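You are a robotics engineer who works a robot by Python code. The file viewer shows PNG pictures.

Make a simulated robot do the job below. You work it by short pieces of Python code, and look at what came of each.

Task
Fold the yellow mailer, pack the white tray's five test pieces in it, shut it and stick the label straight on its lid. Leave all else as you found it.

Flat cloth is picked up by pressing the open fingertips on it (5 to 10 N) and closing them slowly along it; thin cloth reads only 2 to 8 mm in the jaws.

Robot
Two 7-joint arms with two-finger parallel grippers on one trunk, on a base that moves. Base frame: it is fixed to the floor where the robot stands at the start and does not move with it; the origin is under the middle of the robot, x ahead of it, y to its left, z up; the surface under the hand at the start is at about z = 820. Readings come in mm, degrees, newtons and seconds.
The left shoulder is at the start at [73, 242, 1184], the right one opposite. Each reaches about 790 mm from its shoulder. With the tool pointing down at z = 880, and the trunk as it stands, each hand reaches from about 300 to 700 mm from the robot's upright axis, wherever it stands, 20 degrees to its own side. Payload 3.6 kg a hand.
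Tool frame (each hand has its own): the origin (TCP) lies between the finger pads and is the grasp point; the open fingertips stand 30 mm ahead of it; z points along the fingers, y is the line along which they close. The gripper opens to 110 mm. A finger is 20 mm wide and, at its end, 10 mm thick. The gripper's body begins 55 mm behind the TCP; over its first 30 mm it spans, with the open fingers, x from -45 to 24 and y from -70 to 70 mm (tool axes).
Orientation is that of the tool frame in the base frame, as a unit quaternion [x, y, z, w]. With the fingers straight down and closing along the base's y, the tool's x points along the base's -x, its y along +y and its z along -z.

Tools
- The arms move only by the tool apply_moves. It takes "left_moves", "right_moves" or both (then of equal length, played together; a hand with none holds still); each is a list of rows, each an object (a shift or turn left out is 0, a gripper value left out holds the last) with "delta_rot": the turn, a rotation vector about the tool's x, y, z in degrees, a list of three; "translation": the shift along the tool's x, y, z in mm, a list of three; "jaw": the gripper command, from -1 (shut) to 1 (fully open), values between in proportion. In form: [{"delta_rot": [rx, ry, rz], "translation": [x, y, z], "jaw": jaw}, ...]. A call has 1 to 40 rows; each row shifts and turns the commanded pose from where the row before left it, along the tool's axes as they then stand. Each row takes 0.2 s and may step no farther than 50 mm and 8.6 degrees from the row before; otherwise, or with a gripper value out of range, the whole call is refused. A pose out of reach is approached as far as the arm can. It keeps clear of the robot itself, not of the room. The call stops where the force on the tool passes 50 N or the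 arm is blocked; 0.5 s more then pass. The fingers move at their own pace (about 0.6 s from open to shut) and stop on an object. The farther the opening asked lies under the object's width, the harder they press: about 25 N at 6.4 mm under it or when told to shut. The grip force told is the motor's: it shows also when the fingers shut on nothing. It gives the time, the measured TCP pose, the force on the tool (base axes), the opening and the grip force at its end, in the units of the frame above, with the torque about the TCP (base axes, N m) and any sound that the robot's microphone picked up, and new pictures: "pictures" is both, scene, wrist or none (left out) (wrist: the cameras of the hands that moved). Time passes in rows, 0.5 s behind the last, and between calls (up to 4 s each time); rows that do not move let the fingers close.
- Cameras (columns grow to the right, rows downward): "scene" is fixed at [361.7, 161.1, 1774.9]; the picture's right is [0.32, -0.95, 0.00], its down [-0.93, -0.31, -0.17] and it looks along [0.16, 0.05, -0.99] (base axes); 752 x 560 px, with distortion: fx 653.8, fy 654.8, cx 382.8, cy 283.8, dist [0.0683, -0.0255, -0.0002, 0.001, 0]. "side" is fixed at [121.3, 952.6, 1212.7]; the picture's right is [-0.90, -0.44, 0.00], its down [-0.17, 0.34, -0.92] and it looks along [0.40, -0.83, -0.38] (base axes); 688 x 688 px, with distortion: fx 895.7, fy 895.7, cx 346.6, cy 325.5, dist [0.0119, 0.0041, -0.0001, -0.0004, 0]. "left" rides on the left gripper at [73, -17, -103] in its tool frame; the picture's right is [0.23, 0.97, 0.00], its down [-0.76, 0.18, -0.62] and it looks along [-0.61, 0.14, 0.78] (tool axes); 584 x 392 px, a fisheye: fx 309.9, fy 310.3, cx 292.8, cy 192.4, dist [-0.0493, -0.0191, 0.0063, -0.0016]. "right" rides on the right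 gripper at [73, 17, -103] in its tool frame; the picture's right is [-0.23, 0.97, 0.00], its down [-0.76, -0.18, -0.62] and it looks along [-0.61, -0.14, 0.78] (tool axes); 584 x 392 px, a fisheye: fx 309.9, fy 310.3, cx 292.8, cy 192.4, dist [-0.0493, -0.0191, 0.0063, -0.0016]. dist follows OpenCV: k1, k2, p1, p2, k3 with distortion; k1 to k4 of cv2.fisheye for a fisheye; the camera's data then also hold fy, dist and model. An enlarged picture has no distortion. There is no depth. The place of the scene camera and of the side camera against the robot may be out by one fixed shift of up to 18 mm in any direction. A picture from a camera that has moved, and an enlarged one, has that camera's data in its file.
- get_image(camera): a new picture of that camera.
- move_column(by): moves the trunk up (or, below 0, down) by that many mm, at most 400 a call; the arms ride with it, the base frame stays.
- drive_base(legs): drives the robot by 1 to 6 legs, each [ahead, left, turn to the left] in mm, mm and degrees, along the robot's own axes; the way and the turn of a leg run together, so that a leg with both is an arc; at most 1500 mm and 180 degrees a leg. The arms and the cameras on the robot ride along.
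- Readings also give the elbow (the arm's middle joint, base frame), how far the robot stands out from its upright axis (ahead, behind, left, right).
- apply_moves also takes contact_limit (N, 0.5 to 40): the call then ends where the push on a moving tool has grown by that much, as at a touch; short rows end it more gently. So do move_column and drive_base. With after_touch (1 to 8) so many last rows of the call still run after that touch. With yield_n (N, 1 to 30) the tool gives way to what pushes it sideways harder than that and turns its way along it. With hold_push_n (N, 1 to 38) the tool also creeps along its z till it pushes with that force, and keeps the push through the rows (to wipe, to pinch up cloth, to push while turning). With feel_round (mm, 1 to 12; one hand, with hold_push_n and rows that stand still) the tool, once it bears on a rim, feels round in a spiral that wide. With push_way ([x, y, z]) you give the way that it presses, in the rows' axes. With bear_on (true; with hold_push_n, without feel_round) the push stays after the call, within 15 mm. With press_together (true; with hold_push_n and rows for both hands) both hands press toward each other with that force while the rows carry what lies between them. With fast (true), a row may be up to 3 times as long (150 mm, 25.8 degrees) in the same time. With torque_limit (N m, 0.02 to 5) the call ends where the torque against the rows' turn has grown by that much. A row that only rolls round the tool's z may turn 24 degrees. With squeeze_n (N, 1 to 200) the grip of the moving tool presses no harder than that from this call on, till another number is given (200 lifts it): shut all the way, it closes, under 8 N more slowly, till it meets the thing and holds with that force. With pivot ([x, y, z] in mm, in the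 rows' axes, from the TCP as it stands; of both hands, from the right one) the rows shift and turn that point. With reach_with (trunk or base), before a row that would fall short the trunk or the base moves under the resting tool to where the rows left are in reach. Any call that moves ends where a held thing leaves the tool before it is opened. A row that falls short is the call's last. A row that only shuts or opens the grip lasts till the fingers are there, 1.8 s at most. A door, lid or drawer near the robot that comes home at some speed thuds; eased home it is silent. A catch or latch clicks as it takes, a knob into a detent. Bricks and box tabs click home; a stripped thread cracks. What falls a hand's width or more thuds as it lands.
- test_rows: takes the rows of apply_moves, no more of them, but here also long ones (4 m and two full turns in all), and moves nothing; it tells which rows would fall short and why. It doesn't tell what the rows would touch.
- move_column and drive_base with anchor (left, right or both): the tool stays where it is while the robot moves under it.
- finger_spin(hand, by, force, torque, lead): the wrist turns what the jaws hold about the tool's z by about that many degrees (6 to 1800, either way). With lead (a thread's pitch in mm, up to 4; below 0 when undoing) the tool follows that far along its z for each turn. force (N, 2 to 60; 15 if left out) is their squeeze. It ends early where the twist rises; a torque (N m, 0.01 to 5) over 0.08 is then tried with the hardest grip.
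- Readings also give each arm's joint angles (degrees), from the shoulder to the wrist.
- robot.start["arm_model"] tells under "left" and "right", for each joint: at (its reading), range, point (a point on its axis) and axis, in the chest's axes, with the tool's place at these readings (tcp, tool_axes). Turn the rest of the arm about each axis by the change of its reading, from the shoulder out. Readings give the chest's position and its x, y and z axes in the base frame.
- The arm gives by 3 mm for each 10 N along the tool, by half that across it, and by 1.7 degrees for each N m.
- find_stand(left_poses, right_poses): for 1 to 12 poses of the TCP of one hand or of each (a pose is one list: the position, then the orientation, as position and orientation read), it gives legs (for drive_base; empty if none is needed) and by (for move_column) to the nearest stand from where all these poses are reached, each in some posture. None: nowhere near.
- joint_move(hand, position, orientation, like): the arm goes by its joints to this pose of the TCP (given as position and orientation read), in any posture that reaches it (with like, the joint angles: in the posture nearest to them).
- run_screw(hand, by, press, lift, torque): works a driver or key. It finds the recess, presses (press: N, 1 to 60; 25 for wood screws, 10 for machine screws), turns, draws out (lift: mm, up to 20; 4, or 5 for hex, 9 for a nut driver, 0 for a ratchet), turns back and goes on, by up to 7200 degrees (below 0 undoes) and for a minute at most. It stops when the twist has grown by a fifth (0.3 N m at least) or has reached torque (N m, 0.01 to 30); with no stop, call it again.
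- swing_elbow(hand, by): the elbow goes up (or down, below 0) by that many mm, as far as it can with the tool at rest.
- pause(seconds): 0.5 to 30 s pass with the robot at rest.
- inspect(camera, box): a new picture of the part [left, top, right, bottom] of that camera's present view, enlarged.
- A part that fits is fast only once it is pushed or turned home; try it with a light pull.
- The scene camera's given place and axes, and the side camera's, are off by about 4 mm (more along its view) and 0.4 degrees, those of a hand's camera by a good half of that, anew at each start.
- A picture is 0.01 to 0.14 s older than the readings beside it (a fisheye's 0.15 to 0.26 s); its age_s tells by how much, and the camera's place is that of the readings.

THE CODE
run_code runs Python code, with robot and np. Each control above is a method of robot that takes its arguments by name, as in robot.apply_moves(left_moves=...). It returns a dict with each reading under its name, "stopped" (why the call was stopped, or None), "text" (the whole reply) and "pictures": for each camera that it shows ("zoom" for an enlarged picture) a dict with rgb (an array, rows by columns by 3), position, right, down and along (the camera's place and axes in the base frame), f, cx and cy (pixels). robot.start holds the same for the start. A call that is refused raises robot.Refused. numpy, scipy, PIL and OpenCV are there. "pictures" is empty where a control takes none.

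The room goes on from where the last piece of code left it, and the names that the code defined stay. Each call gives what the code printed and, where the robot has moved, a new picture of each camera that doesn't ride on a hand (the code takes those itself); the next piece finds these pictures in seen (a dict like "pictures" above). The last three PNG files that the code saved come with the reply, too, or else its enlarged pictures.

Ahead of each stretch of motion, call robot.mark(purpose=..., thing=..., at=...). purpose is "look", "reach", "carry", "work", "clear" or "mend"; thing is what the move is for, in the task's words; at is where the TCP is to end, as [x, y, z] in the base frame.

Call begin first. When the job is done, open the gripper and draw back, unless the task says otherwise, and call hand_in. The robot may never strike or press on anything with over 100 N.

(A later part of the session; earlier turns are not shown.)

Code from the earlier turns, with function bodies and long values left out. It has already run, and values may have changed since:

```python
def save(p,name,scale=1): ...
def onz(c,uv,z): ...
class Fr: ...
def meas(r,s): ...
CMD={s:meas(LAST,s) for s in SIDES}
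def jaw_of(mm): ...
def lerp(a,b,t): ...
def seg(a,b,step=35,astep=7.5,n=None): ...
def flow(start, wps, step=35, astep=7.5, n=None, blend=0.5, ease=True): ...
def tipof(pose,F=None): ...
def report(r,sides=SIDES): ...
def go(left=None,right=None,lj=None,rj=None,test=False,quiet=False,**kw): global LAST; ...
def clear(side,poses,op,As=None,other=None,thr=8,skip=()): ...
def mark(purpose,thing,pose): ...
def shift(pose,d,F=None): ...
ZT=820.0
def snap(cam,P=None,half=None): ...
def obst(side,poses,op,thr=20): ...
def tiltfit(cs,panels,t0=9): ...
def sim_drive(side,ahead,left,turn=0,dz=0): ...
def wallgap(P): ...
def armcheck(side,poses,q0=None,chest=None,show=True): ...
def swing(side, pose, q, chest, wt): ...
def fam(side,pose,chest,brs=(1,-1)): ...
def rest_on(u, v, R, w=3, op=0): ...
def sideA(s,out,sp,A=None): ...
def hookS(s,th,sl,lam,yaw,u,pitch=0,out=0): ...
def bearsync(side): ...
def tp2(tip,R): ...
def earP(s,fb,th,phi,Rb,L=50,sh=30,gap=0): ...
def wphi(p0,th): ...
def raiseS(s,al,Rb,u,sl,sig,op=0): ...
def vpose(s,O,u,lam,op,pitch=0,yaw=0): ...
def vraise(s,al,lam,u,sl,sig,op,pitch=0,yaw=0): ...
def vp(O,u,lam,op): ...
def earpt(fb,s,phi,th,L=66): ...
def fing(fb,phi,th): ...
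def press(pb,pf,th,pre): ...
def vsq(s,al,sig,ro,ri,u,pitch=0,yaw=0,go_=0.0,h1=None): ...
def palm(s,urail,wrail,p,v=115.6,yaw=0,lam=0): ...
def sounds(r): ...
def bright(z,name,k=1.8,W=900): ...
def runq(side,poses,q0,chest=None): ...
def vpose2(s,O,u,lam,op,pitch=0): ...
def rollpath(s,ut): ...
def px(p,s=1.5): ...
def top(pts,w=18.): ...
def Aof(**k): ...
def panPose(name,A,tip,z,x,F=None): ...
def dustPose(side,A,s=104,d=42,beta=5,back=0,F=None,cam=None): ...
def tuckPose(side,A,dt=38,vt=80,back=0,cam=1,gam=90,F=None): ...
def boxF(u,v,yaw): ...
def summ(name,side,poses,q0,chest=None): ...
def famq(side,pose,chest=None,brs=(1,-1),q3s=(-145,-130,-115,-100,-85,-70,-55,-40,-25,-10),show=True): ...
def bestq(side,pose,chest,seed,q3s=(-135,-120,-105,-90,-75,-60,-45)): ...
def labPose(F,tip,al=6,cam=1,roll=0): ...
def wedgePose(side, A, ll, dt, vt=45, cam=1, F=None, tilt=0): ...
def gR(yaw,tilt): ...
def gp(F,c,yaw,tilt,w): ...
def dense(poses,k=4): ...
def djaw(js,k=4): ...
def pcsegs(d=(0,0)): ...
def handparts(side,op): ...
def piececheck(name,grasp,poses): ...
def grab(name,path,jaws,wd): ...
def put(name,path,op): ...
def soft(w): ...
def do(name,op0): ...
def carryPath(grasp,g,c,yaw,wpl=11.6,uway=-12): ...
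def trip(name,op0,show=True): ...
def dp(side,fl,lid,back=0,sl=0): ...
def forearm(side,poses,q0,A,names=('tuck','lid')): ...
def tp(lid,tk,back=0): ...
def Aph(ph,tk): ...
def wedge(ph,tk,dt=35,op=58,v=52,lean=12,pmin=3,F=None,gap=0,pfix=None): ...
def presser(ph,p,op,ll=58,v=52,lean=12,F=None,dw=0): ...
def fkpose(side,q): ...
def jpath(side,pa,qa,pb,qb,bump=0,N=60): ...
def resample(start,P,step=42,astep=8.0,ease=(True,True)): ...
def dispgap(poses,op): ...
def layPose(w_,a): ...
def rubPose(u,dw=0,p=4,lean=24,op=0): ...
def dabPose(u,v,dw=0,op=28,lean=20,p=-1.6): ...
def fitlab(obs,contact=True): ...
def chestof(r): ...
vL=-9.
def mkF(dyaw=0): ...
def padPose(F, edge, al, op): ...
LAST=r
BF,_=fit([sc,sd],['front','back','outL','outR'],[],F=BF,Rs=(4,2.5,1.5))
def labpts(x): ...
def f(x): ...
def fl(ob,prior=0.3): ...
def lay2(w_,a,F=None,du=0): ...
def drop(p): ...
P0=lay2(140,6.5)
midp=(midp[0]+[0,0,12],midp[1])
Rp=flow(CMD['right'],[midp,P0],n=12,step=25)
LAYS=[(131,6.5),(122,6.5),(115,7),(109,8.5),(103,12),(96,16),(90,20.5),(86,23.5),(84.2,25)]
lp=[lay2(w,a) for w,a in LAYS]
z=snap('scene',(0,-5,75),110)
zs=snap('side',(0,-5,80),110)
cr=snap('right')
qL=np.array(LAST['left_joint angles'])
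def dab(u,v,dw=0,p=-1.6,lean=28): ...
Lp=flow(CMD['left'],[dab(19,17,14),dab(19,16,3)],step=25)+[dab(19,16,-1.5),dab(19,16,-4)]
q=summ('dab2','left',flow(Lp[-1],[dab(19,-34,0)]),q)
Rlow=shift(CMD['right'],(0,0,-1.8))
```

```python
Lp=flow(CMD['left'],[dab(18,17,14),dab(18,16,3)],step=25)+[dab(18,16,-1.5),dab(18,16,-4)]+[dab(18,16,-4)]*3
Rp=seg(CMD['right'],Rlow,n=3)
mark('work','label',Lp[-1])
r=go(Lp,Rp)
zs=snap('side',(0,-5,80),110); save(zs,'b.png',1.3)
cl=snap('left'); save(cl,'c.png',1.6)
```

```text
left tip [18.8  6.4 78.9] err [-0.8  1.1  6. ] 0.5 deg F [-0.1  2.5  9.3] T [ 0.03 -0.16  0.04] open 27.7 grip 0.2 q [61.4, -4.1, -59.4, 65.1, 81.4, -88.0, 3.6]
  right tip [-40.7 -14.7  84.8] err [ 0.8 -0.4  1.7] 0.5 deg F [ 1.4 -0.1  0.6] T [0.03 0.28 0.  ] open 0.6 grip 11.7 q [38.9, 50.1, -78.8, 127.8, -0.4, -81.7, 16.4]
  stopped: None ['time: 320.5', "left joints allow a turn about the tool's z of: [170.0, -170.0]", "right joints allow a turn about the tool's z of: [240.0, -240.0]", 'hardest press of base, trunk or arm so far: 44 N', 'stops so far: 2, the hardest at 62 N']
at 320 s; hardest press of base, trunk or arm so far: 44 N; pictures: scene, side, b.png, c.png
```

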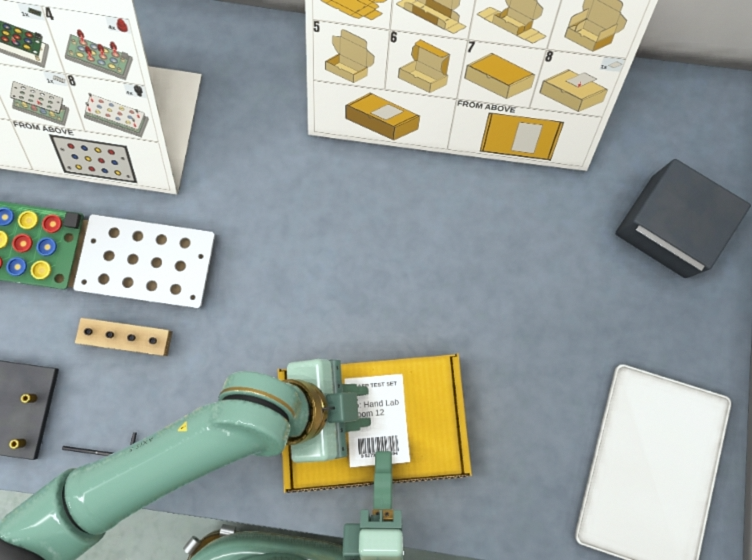

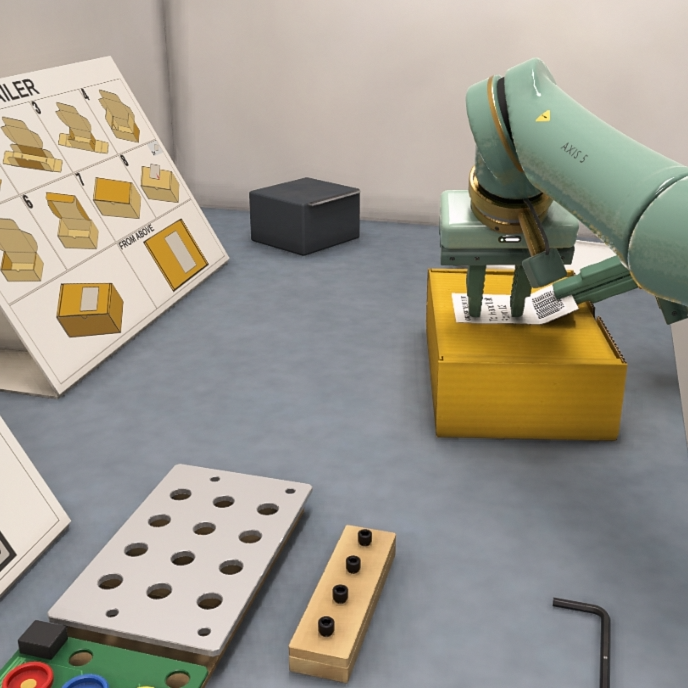

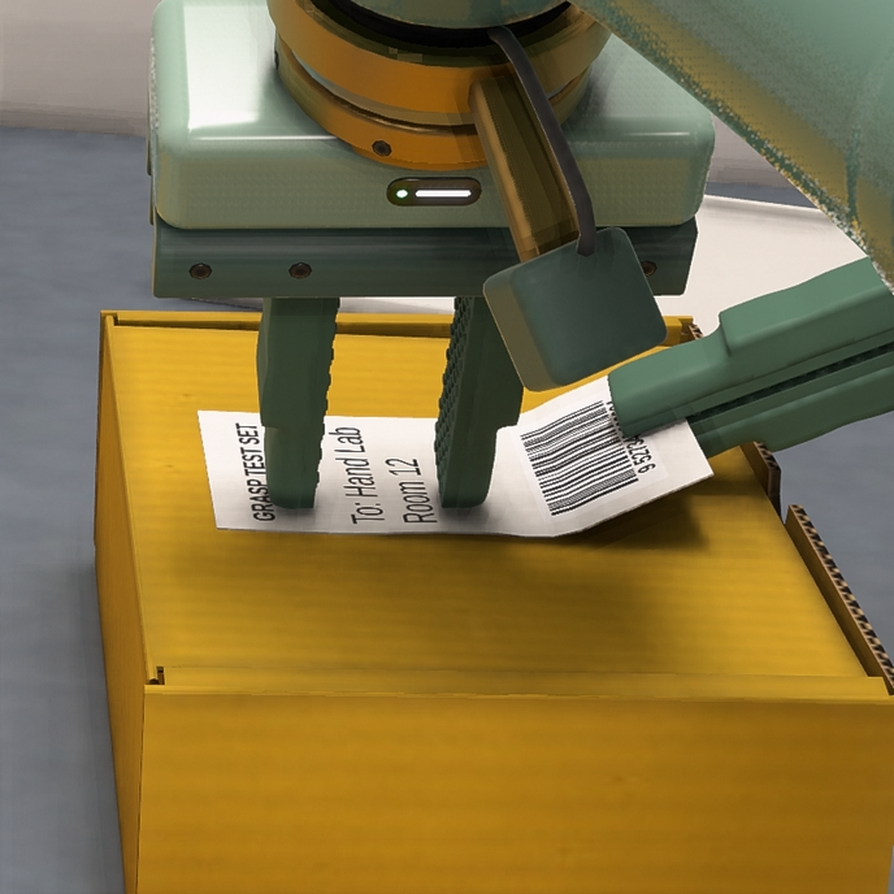

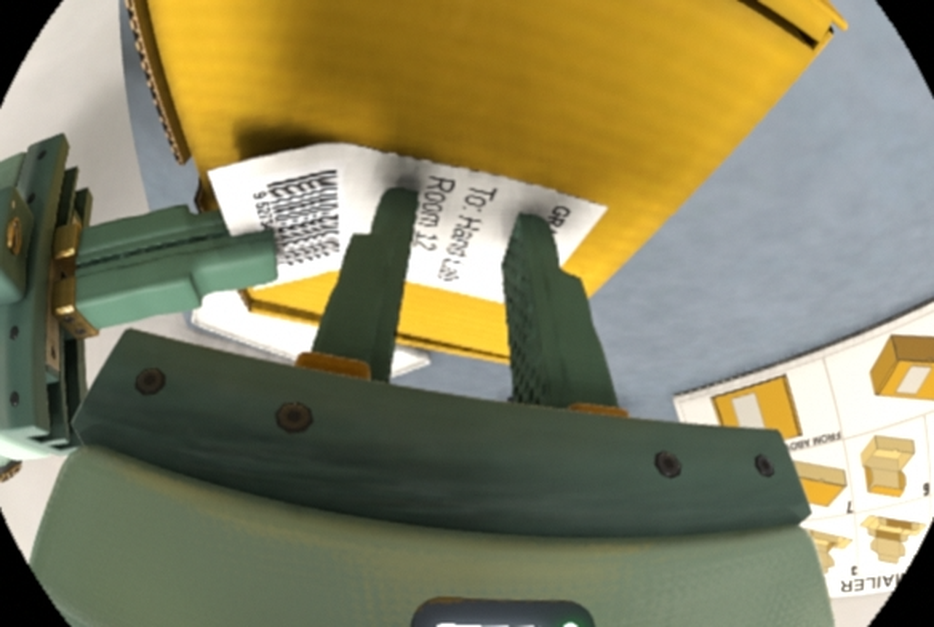

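```python
Lp=[dab(18,16,-4.5,p=0.2),dab(18,16,-5.5,p=1.6)]+[dab(18,16,-5.5,p=1.6)]*3
r=go(Lp,None); report(r,['right'])
zs=snap('side',(0,-5,80),110); save(zs,'b.png',1.3)
```

```text
left tip [18.   5.  78.4] err [-0.9  0.2  7. ] 0.5 deg F [-0.6  2.3 10.3] T [-0.01  0.    0.02] open 27.7 grip 0.1 q [60.8, -3.4, -60.5, 67.7, 78.5, -87.1, 4.7]
  stopped: None ['time: 321.6', "left joints allow a turn about the tool's z of: [170.0, -170.0]", 'hardest press of base, trunk or arm so far: 44 N', 'stops so far: 2, the hardest at 62 N']
  right tip [-40.9 -15.   84.8] err [ 0.6 -0.8  1.7] 0.4 deg F [ 0.6 -0.9 -0.9] T [0.02 0.3  0.02] open 1.2 grip 12.1 q [38.9, 50.1, -78.8, 127.8, -0.3, -81.9, 16.4]
  stopped: None ['time: 321.6', "left joints allow a turn about the tool's z of: [170.0, -170.0]", 'hardest press of base, trunk or arm so far: 44 N', 'stops so far: 2, the hardest at 62 N']
at 322 s; hardest press of base, trunk or arm so far: 44 N; pictures: scene, side, b.png
```

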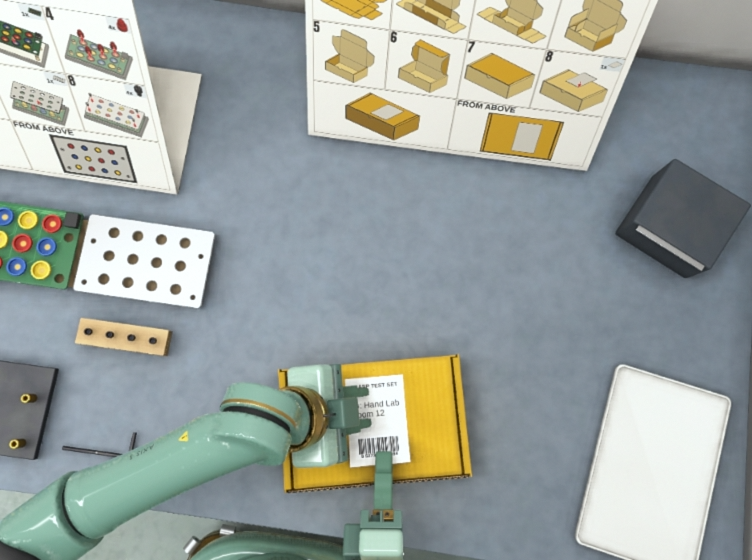

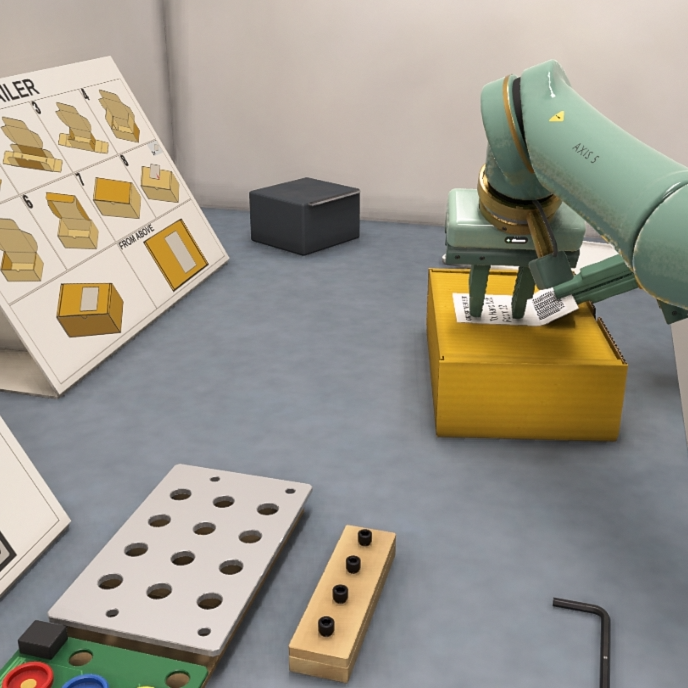

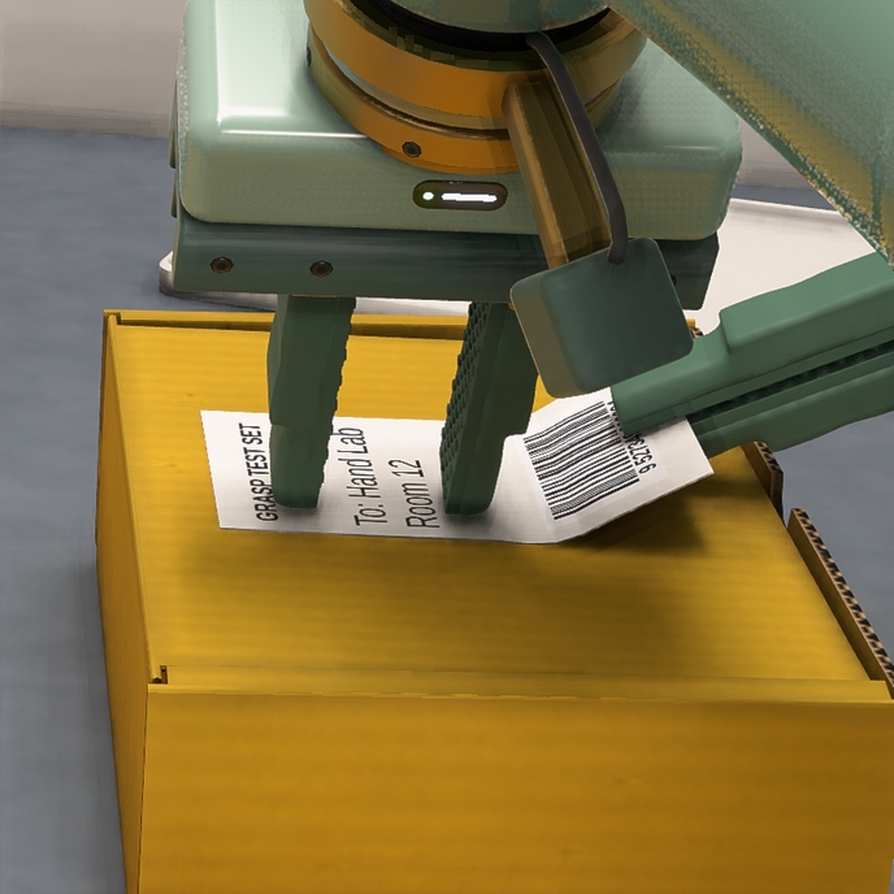

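```python
def dab(u,v,dw=0,p=1.6,lean=28):
    return shift(dabPose(u,v,dw,lean=lean,p=p),(1.0,-0.5+0.15*min(dw,0),-1.0))
def hop(u0,v0,u1,v1,dw=-7):
    d=np.hypot(u1-u0,v1-v0); n=max(1,int(np.ceil(d/28)))
    P=[dab(u0,v0,4)]+[dab(u0+(u1-u0)*(i+1)/n,v0+(v1-v0)*(i+1)/n,8 if i<n-1 else 6) for i in range(n)]
    return P+[dab(u1,v1,-1),dab(u1,v1,dw)]+[dab(u1,v1,dw)]*2
Lp=hop(18,16,18,-34)
Ro=(CMD['right'][0]+CMD['right'][1]@np.array([0,-6,0.]),CMD['right'][1])
Rp=seg(CMD['right'],Ro,n=2)
mark('work','label',Lp[-1])
r=go(Lp,Rp,None,[-1,jaw_of(6),jaw_of(12)])
if not r['stopped']:
    Lp=hop(18,-34,18,-9,dw=-8.5); mark('work','label',Lp[-1])
    r=go(Lp,None); report(r,['right'])
zs=snap('side',(0,-5,80),110); save(zs,'b.png',1.3)
z=snap('scene',(0,-5,75),110); save(z,'a.png',1.3)
cr=snap('right'); save(cr,'c.png',1.6)
```

```text
left tip [ 17.7 -42.9  78.3] err [-1.2  1.6  8.4] 0.4 deg F [ 0.5  3.8 11.4] T [ 0.06  0.07 -0.04] open 28.0 grip 0.2 q [64.3, -13.6, -60.5, 52.1, 75.7, -81.7, -0.7]
  right tip [-39.6 -14.6  90.7] err [-0.7 -0.2  2. ] 0.3 deg F [-0.2  0.4  0.4] T [0.01 0.02 0.05] open 12.1 grip 0.0 q [39.2, 50.1, -78.3, 128.2, 0.3, -82.1, 16.0]
  stopped: None ['time: 323.7', "left joints allow a turn about the tool's z of: [170.0, -180.0]", "right joints allow a turn about the tool's z of: [240.0, -240.0]", 'hardest press of base, trunk or arm so far: 44 N', 'stops so far: 2, the hardest at 62 N']
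  left tip [ 17.8 -17.3  77.1] err [-1.1  2.5  8.7] 0.4 deg F [ 0.8  0.5 13. ] T [-0.05  0.06 -0.06] open 27.8 grip 0.0 q [62.0, -8.2, -60.4, 60.9, 76.5, -84.7, 2.3]
  stopped: None ['time: 325.0', "left joints allow a turn about the tool's z of: [170.0, -170.0]", 'hardest press of base, trunk or arm so far: 44 N', 'stops so far: 2, the hardest at 62 N']
  right tip [-39.6 -14.8  90.6] err [-0.7 -0.4  1.9] 0.3 deg F [-0.4 -0.1  0.3] T [ 0.01  0.01 -0.04] open 12.1 grip 0.1 q [39.2, 50.1, -78.3, 128.2, 0.3, -82.1, 16.0]
  stopped: None ['time: 325.0', "left joints allow a turn about the tool's z of: [170.0, -170.0]", 'hardest press of base, trunk or arm so far: 44 N', 'stops so far: 2, the hardest at 62 N']
at 325 s; hardest press of base, trunk or arm so far: 44 N; pictures: scene, side, b.png, a.png, c.png
```

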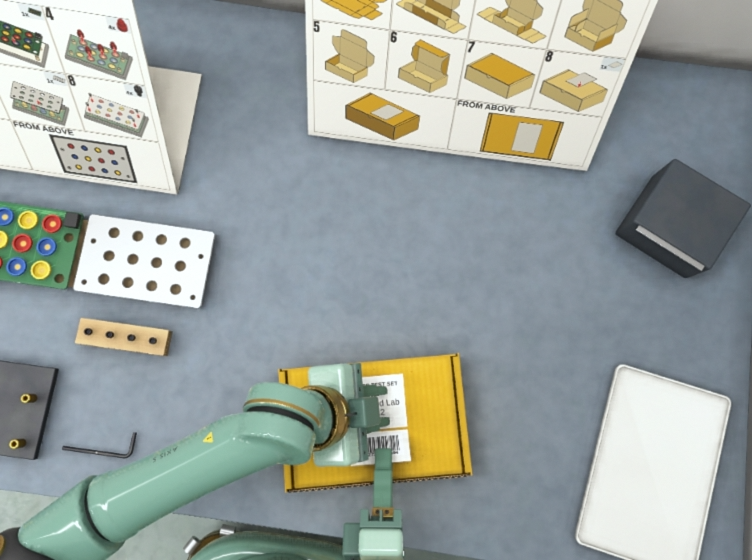

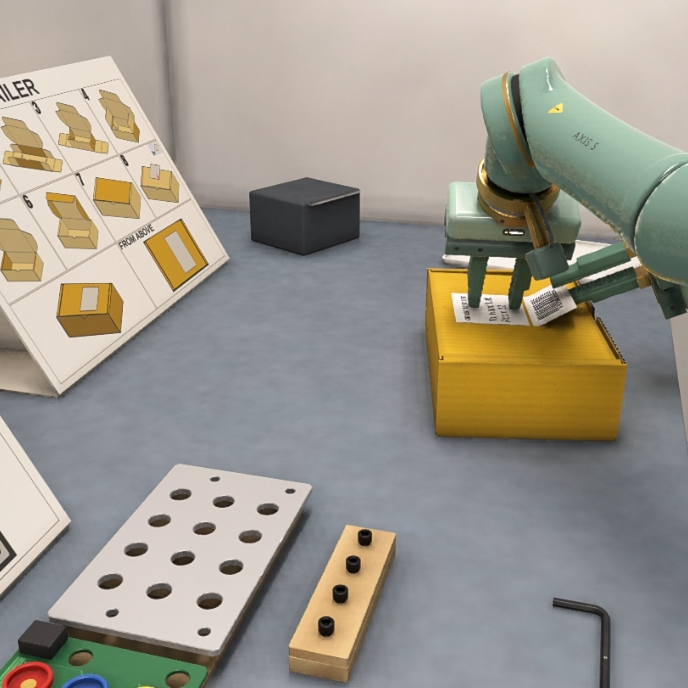

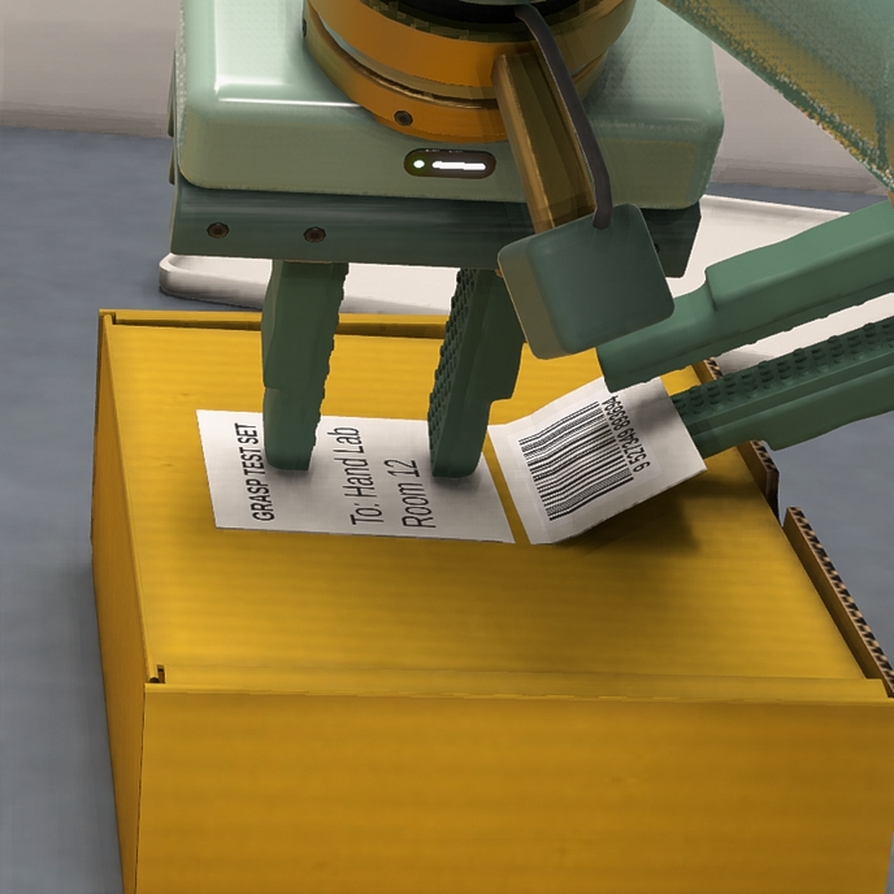

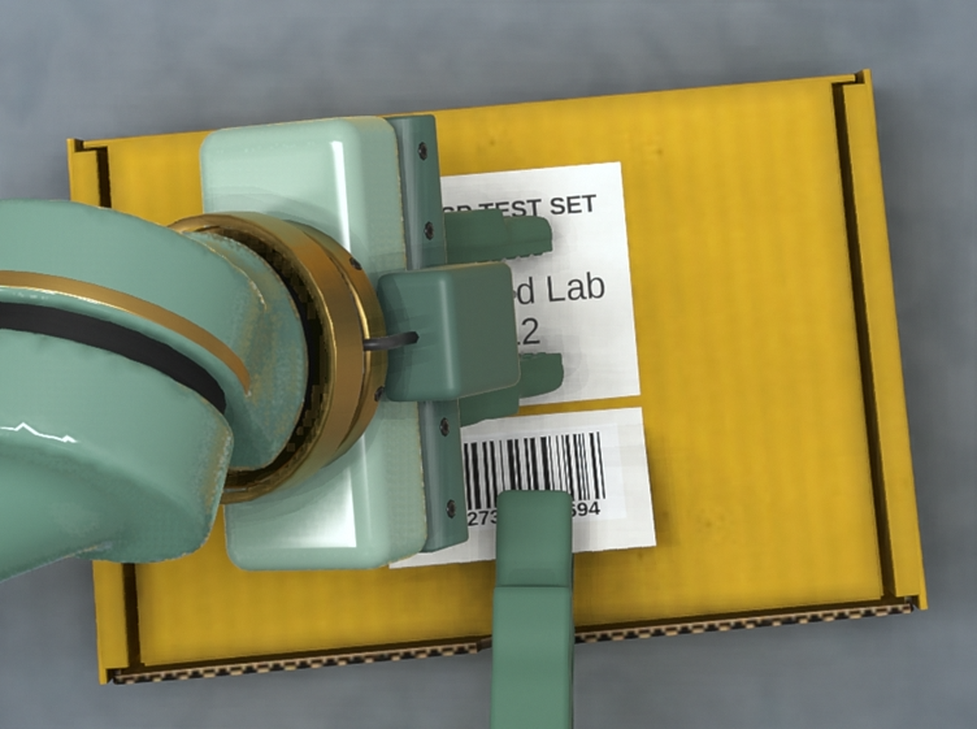

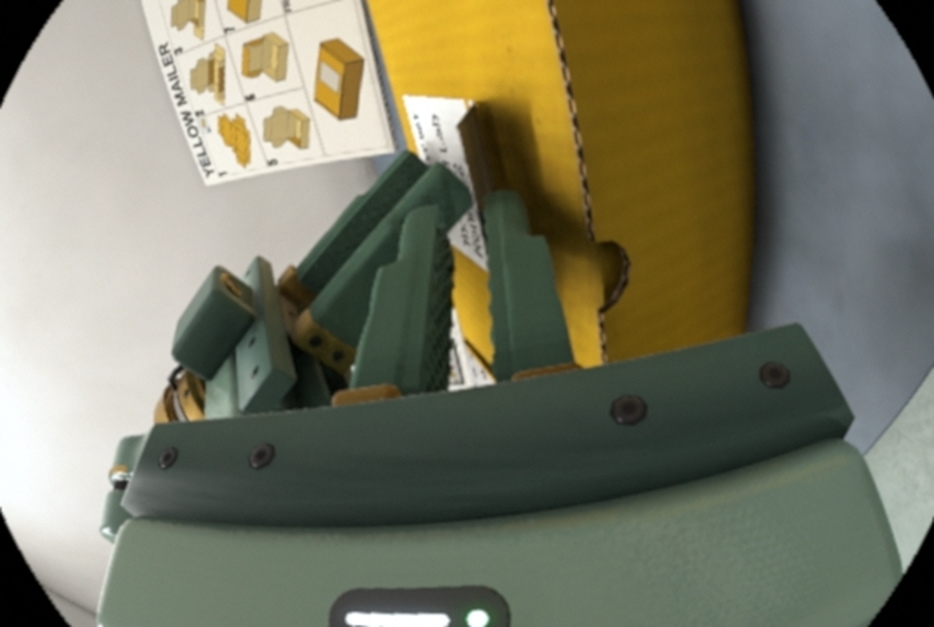

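```python
R0=CMD['right']
Rp=[shift(R0,(-d,0,0)) for d in (1.5,3,5,7,9,11,13,15)]+[shift(R0,(-15,0,0))]*2
mark('clear','label',Rp[-1])
r=go(None,Rp,contact_limit=7); report(r,['left'])
zs=snap('side',(0,-5,80),110); save(zs,'b.png',1.3)
z=snap('scene',(0,-5,75),110); save(z,'a.png',1.3)
cr=snap('right'); save(cr,'c.png',1.6)
```

```text
right tip [-55.  -15.8  89.8] err [-1.1 -1.5  1.1] 0.3 deg F [-0.4  0.2 -0.5] T [0.   0.01 0.03] open 12.1 grip 0.0 q [38.5, 51.7, -79.8, 130.7, -0.9, -83.9, 17.8]
  stopped: None ['time: 327.2', "right joints allow a turn about the tool's z of: [250.0, -240.0]", 'hardest press of base, trunk or arm so far: 44 N', 'stops so far: 2, the hardest at 62 N']
  left tip [ 17.8 -17.3  77.1] err [-1.1  2.5  8.7] 0.4 deg F [ 0.1  0.2 12.7] T [-0.06  0.06 -0.01] open 27.8 grip 0.1 q [62.0, -8.2, -60.3, 60.9, 76.5, -84.6, 2.3]
  stopped: None ['time: 327.2', "right joints allow a turn about the tool's z of: [250.0, -240.0]", 'hardest press of base, trunk or arm so far: 44 N', 'stops so far: 2, the hardest at 62 N']
at 327 s; hardest press of base, trunk or arm so far: 44 N; pictures: scene, side, b.png, a.png, c.png
```

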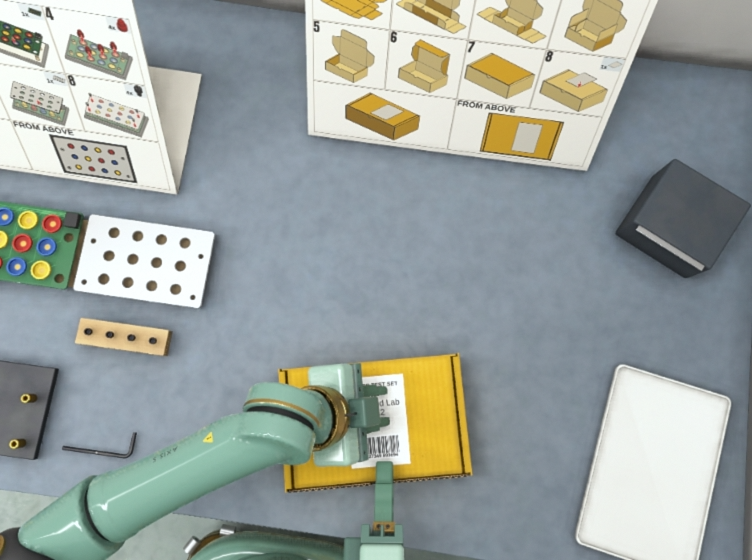

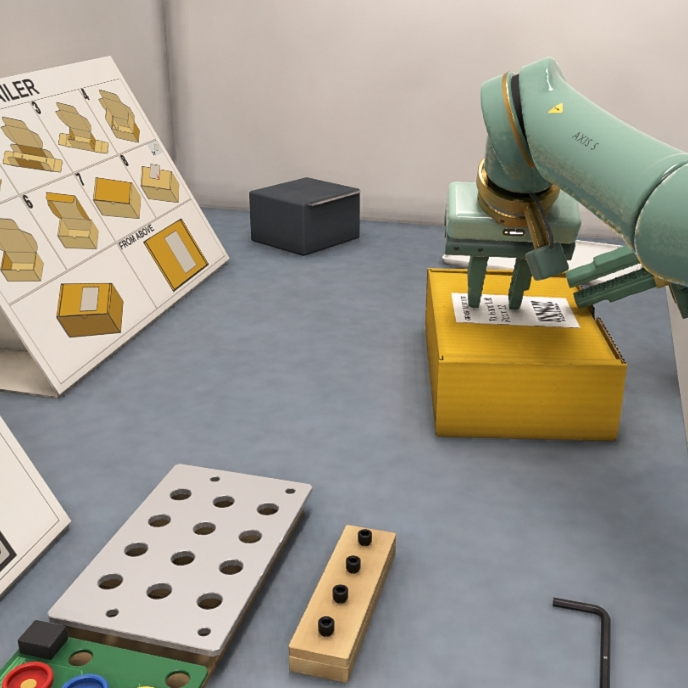

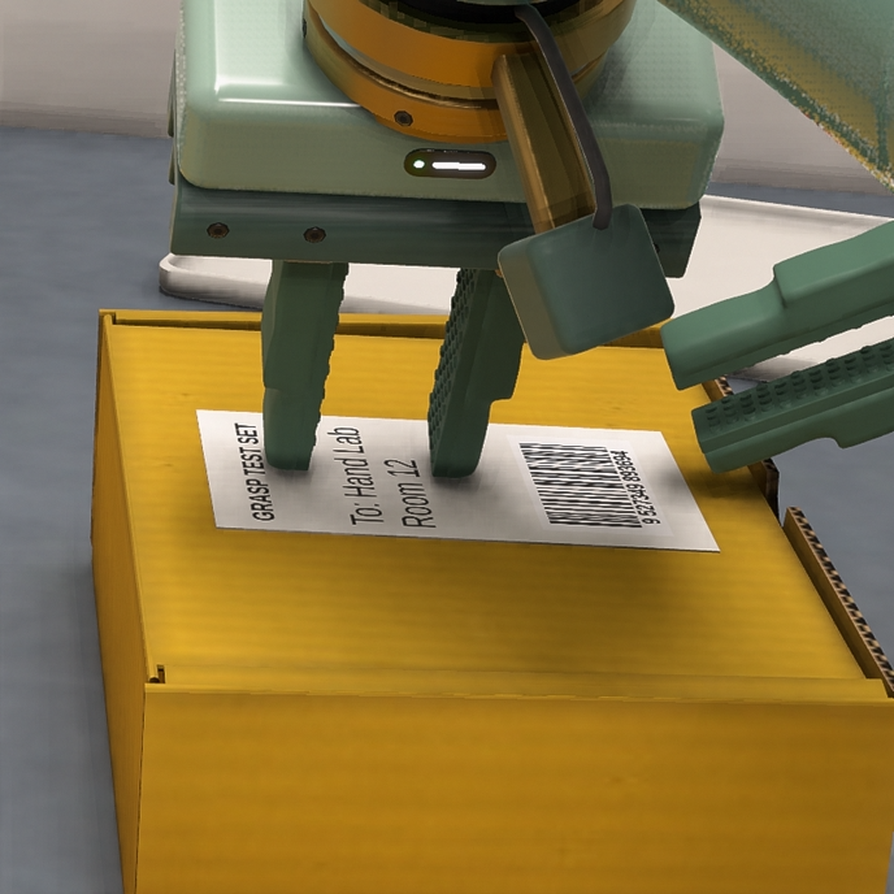

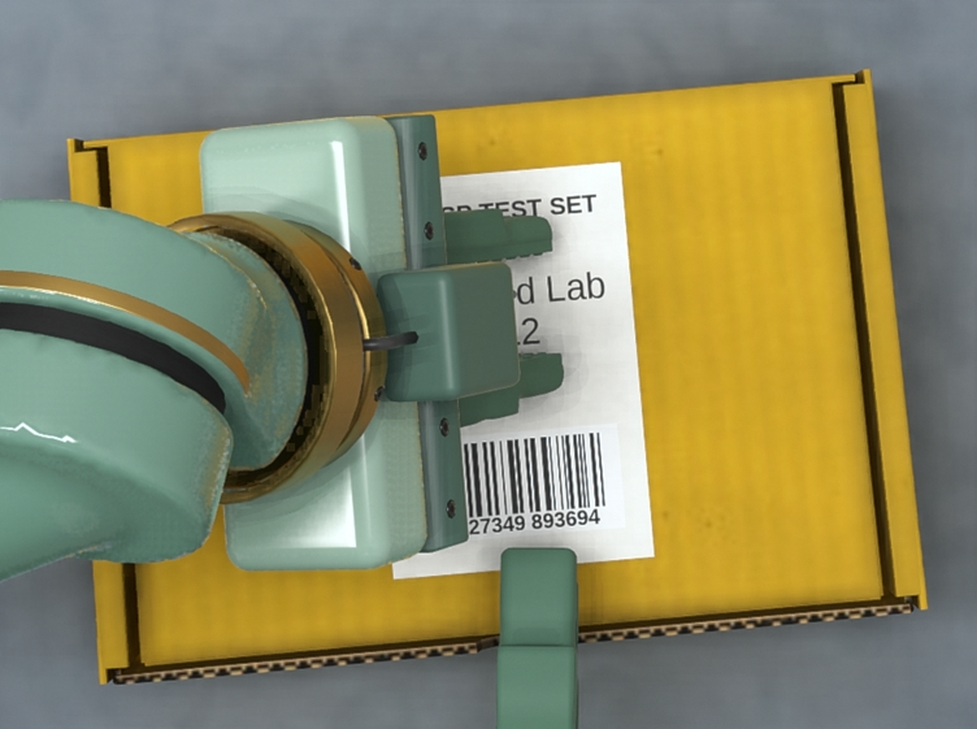

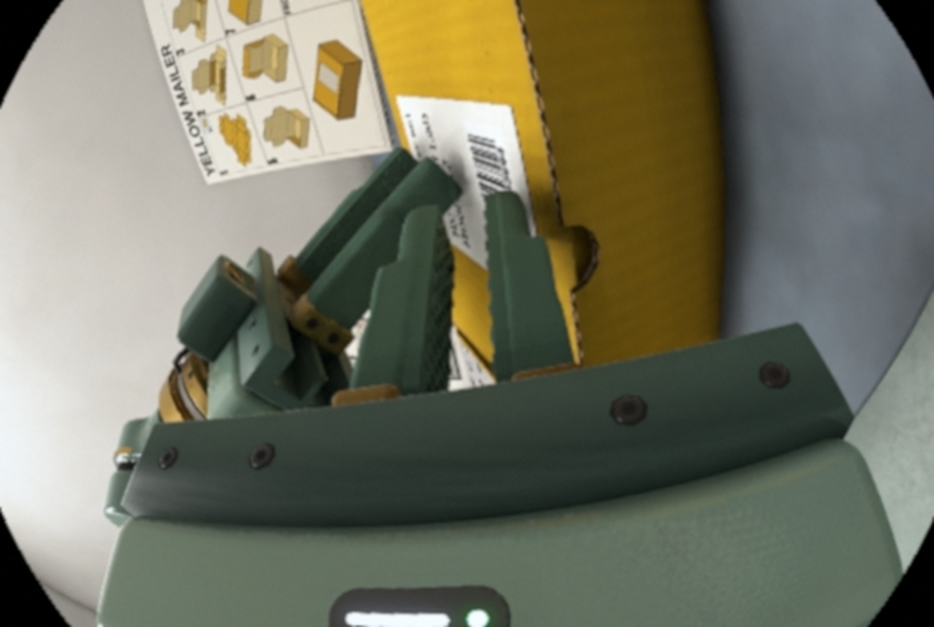

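```python
for nm,uv,w in [('FR',(621,162),74.5),('NL',(394,578),72),('NR',(654,557),72)]:
    print(nm,BF.inv(onz(z,px(uv,1.3),ZT+w)[0]).round(1))
qR=np.array(LAST['right_joint angles']); qL=np.array(LAST['left_joint angles'])
Fh=mkF(-7)
R0=CMD['right']
Rend=labPose(Fh,(25,-200,215),32,-1)
Rp=flow(R0,[shift(R0,(-4,-22,38)),Rend],step=32)
print(len(Rp))
ops=np.interp(np.arange(len(Rp)),[0,3,len(Rp)-1],[12,12,110]); rj=[jaw_of(o) for o in ops]
Lp=[CMD['left']]*3+hop(18,-9,-20,-10,dw=-7.5)
summ('out','right',Rp,qR); q=summ('tab','left',Lp,qL)
clear('right',Rp,list(np.r_[ops[1:],110]),other=(Lp,28)); obst('right',Rp,110)
clear('left',[dab(-20,-35,0),dab(-20,15,0)],28,other=(Rp[-1],110),thr=-5)
q=summ('tab2','left',hop(-20,-10,-20,-35)+hop(-20,-35,-20,15),q)
go(Lp,Rp,None,rj,test=True)
```

```text
FR [ 56.5 -48.5  74.5]
NL [-56.6  27.9  72. ]
NR [-57.3 -47.6  72. ]
9
  out        right n 9 margin    7 wall   49 table  161 err 0.000 maxstep   7 elbow w 368 end [ 63.  78. -68. 122.  43. -50. -16.]
  tab        left  n10 margin   14 wall  999 table  175 err 0.000 maxstep   5 elbow w 244 end [ 62.  -5. -68.  69.  77. -83.  11.]
clear right {'hand': (32.1, 1)}
obst right {}
clear left {'hand': (135.7, 0)}
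  tab2       left  n13 margin   13 wall  999 table  179 err 0.000 maxstep   8 elbow w 248 end [ 64.   1. -72.  76.  80. -81.  14.]
test 10 rows: every row is in reach
at 327 s; hardest press of base, trunk or arm so far: 44 N; pictures: scene, side
```

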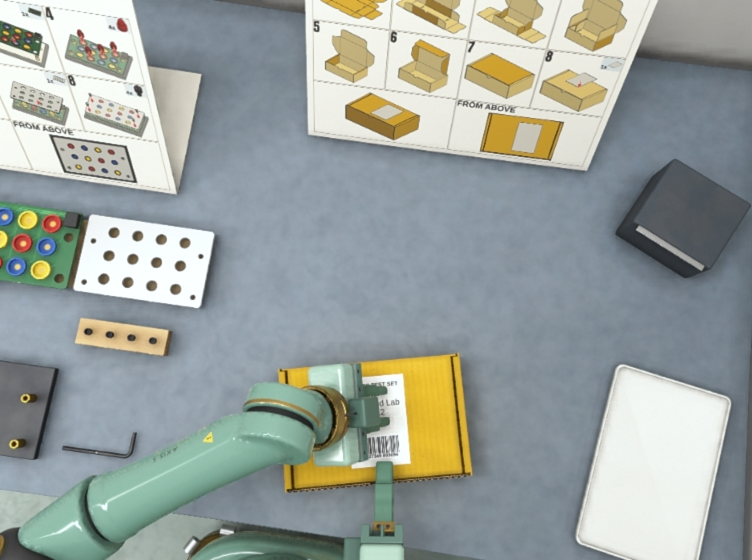

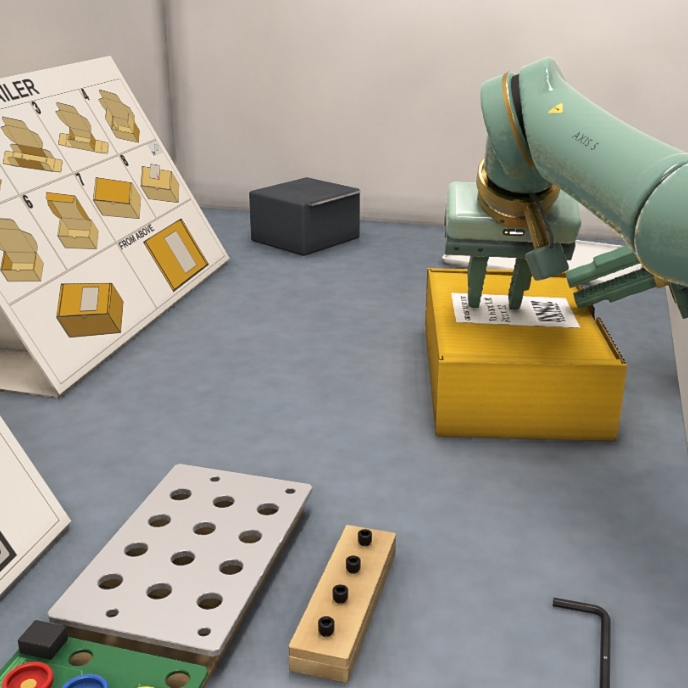

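```python
Lp=[CMD['left']]*3+hop(18,-9,-20,-35,dw=-7)
clear('right',Rp,list(np.r_[ops[1:],110]),other=(Lp,28))
mark('work','label',Lp[-1])
r=go(Lp,Rp,None,rj)
for v0,v1 in [(-35,-10),(-10,15)]:
    if r['stopped']: break
    Lp=hop(-20,v0,-20,v1,dw=-7); mark('work','label',Lp[-1]); r=go(Lp,None)
zs=snap('side',(0,-5,80),110); save(zs,'b.png',1.3)
cl=snap('left'); save(cl,'c.png',1.6)
```

```text
clear right {'hand': (32.1, 1)}
  left tip [-20.9 -44.2  75.8] err [-1.9  1.3  7. ] 0.5 deg F [ 0.5  3.1 11.9] T [ 0.05 -0.02  0.03] open 27.7 grip 0.2 q [60.6, -11.7, -63.1, 62.8, 73.2, -84.9, 8.3]
  right tip [   0.9 -211.9  218.6] err [ 0.4 -1.4  3.5] 0.3 deg F [-0.3  0.3  0.4] T [-0.02  0.02  0.  ] open 110.3 grip 0.0 q [61.9, 78.5, -67.2, 122.1, 43.8, -50.0, -16.6]
  stopped: None ['time: 329.6', "left joints allow a turn about the tool's z of: [180.0, -170.0]", "right joints allow a turn about the tool's z of: [270.0, -160.0]", 'hardest press of base, trunk or arm so far: 44 N', 'stops so far: 2, the hardest at 62 N']
  left tip [-22.3 -18.2  76.3] err [-3.3  2.3  7.5] 0.5 deg F [ 2.1  0.2 10.5] T [-0.05  0.02 -0.02] open 27.6 grip 0.0 q [58.7, -6.5, -62.9, 70.9, 74.2, -87.6, 11.0]
  stopped: None ['time: 330.9', "left joints allow a turn about the tool's z of: [180.0, -170.0]", 'hardest press of base, trunk or arm so far: 44 N', 'stops so far: 2, the hardest at 62 N']
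  left tip [-20.5   6.8  76.8] err [-1.5  2.3  8. ] 0.5 deg F [ 2.5  1.  11.3] T [-0.07 -0.03 -0.01] open 27.6 grip 0.1 q [57.3, -1.7, -62.7, 77.6, 75.5, -89.7, 12.8]
  stopped: None ['time: 332.2', "left joints allow a turn about the tool's z of: [180.0, -170.0]", 'hardest press of base, trunk or arm so far: 44 N', 'stops so far: 2, the hardest at 62 N']
at 332 s; hardest press of base, trunk or arm so far: 44 N; pictures: scene, side, b.png, c.png
```

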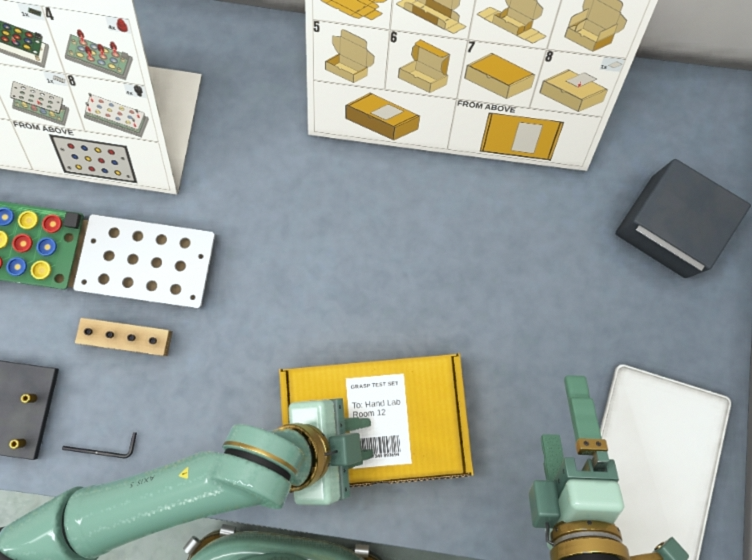

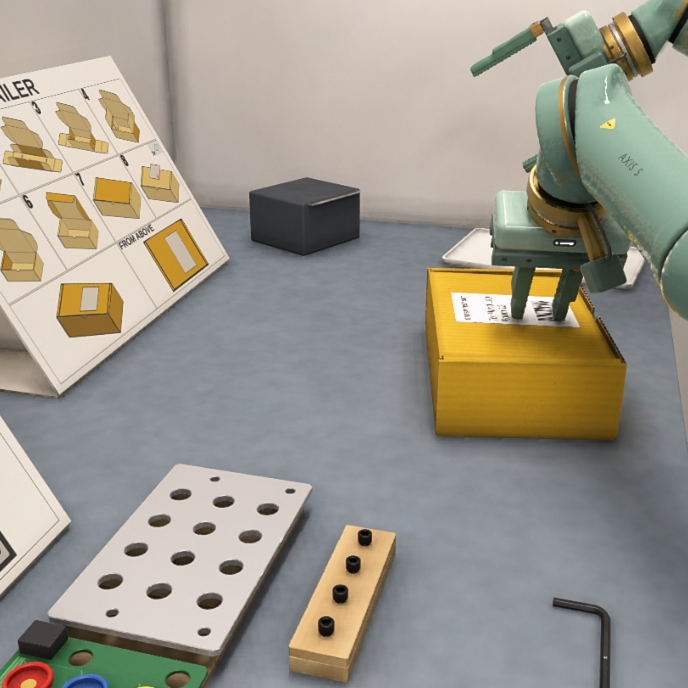

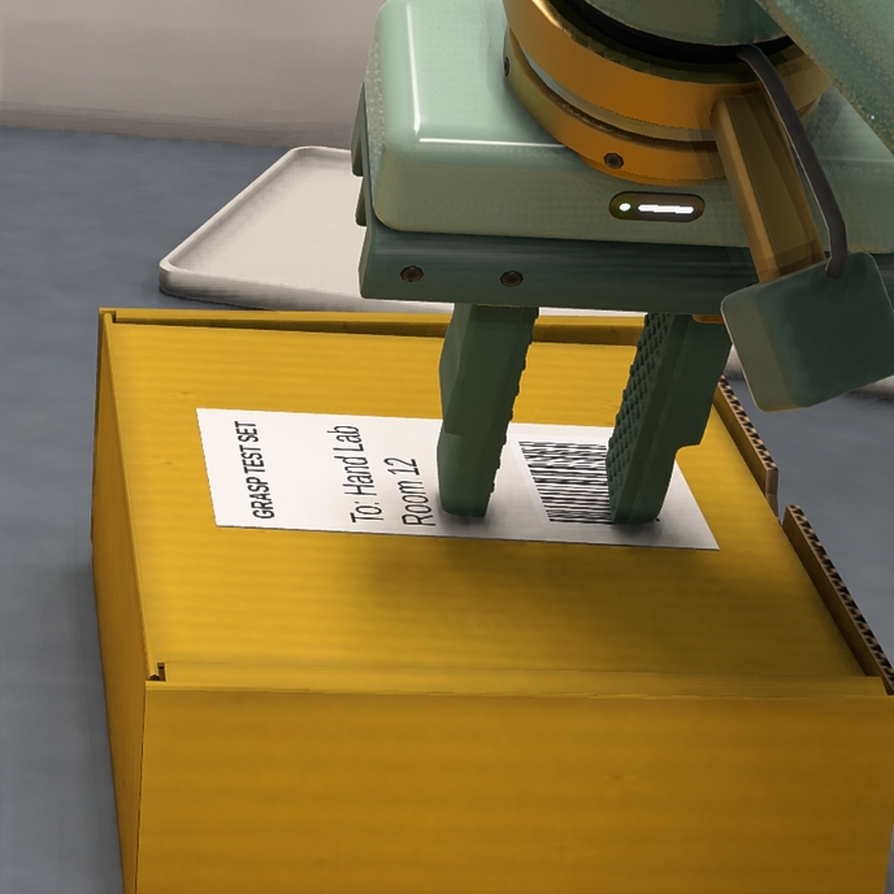

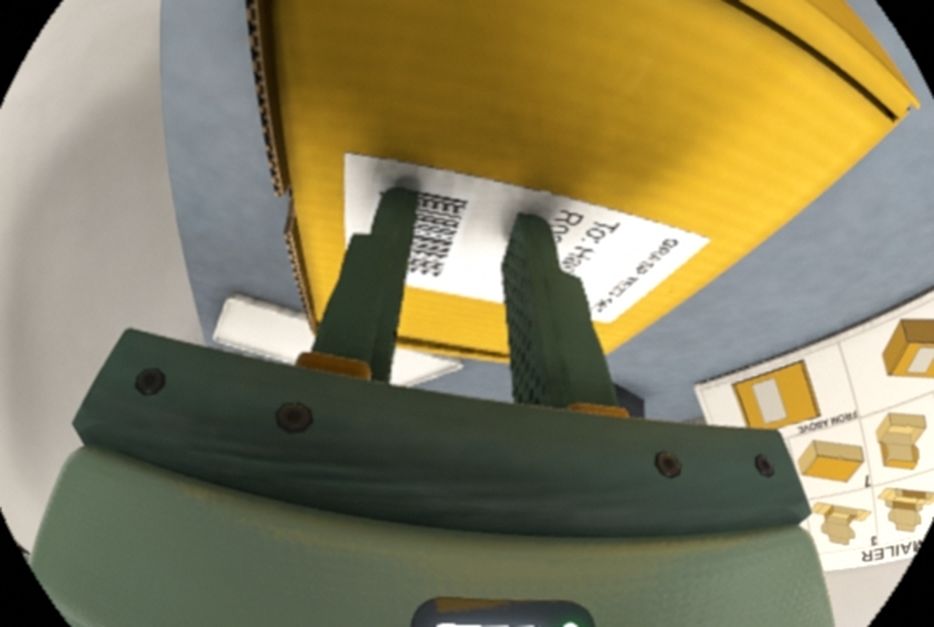

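```python
Lp=[dab(-20,15,-9.5),dab(-20,15,-11.5)]+[dab(-20,15,-11.5)]*2
mark('work','label',Lp[-1]); r=go(Lp,None)
dw=-11.5
seq=[(-20,15),(-20,-10),(-20,-35),(18,-35),(18,-10),(18,15)]
for a_,b_ in zip(seq,seq[1:]):
    Fz=r['left_ft_force'][2]; tp=tipof(meas(r,'left'))
    if r['stopped'] or tp[2]<73.8 or Fz>28: print('halt',Fz,tp); break
    dw=float(np.clip(dw-0.3*(20-Fz),-14,-9))
    Lp=hop(*a_,*b_,dw=dw); Lp[-4]=dab(*b_,-3); Lp=Lp[:-1]
    mark('work','label',Lp[-1]); r=go(Lp,None)
zs=snap('side',(0,-5,80),110); save(zs,'b.png',1.3)
```

```text
left tip [-20.5   6.7  76.7] err [-1.5  3.  12.4] 0.6 deg F [-0.2  5.6 21.1] T [0.04 0.06 0.02] open 27.6 grip 0.1 q [57.3, -1.9, -62.6, 77.2, 75.5, -89.5, 12.5]
  stopped: None ['time: 333.1', "left joints allow a turn about the tool's z of: [180.0, -170.0]", 'hardest press of base, trunk or arm so far: 44 N', 'stops so far: 2, the hardest at 62 N']
  left tip [-20.3 -18.9  76.1] err [-1.3  2.3 11.4] 0.7 deg F [ 0.2  3.  18.8] T [-0.03  0.03 -0.01] open 28.0 grip 0.1 q [58.8, -6.8, -62.8, 70.2, 74.1, -87.1, 10.4]
  stopped: None ['time: 334.4', "left joints allow a turn about the tool's z of: [180.0, -170.0]", 'hardest press of base, trunk or arm so far: 44 N', 'stops so far: 2, the hardest at 62 N']
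  left tip [-21.4 -44.4  76.4] err [-2.3  2.  12. ] 0.7 deg F [ 0.7  3.8 21.7] T [-0.02  0.01  0.  ] open 28.0 grip 0.0 q [60.4, -11.7, -62.8, 62.6, 72.9, -84.5, 7.8]
  stopped: None ['time: 335.6', "left joints allow a turn about the tool's z of: [180.0, -170.0]", 'hardest press of base, trunk or arm so far: 44 N', 'stops so far: 2, the hardest at 62 N']
  left tip [ 18.7 -43.2  76.8] err [-0.3  2.9 10.9] 0.5 deg F [-0.1  4.6 19.7] T [ 0.06  0.08 -0.05] open 28.0 grip 0.0 q [64.1, -14.3, -59.6, 50.9, 75.0, -81.5, -1.6]
  stopped: None ['time: 337.0', "left joints allow a turn about the tool's z of: [170.0, -180.0]", 'hardest press of base, trunk or arm so far: 44 N', 'stops so far: 2, the hardest at 62 N']
  left tip [ 17.5 -20.6  77.2] err [-1.4  0.5 11.4] 0.6 deg F [ 2.1  2.1 19.6] T [-0.02  0.06  0.01] open 27.6 grip 0.1 q [61.6, -8.8, -59.5, 60.5, 75.6, -84.9, 2.0]
  stopped: None ['time: 338.2', "left joints allow a turn about the tool's z of: [170.0, -180.0]", 'hardest press of base, trunk or arm so far: 44 N', 'stops so far: 2, the hardest at 62 N']
  left tip [18.2  5.2 76.8] err [-0.7  1.4 11.2] 0.6 deg F [ 3.   1.3 20.3] T [-0.06  0.03 -0.05] open 28.2 grip 0.0 q [59.7, -3.9, -59.2, 67.9, 76.8, -87.4, 4.2]
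  stopped: None ['time: 339.5', "left joints allow a turn about the tool's z of: [170.0, -170.0]", 'hardest press of base, trunk or arm so far: 44 N', 'stops so far: 2, the hardest at 62 N']
at 340 s; hardest press of base, trunk or arm so far: 44 N; pictures: scene, side, b.png
```

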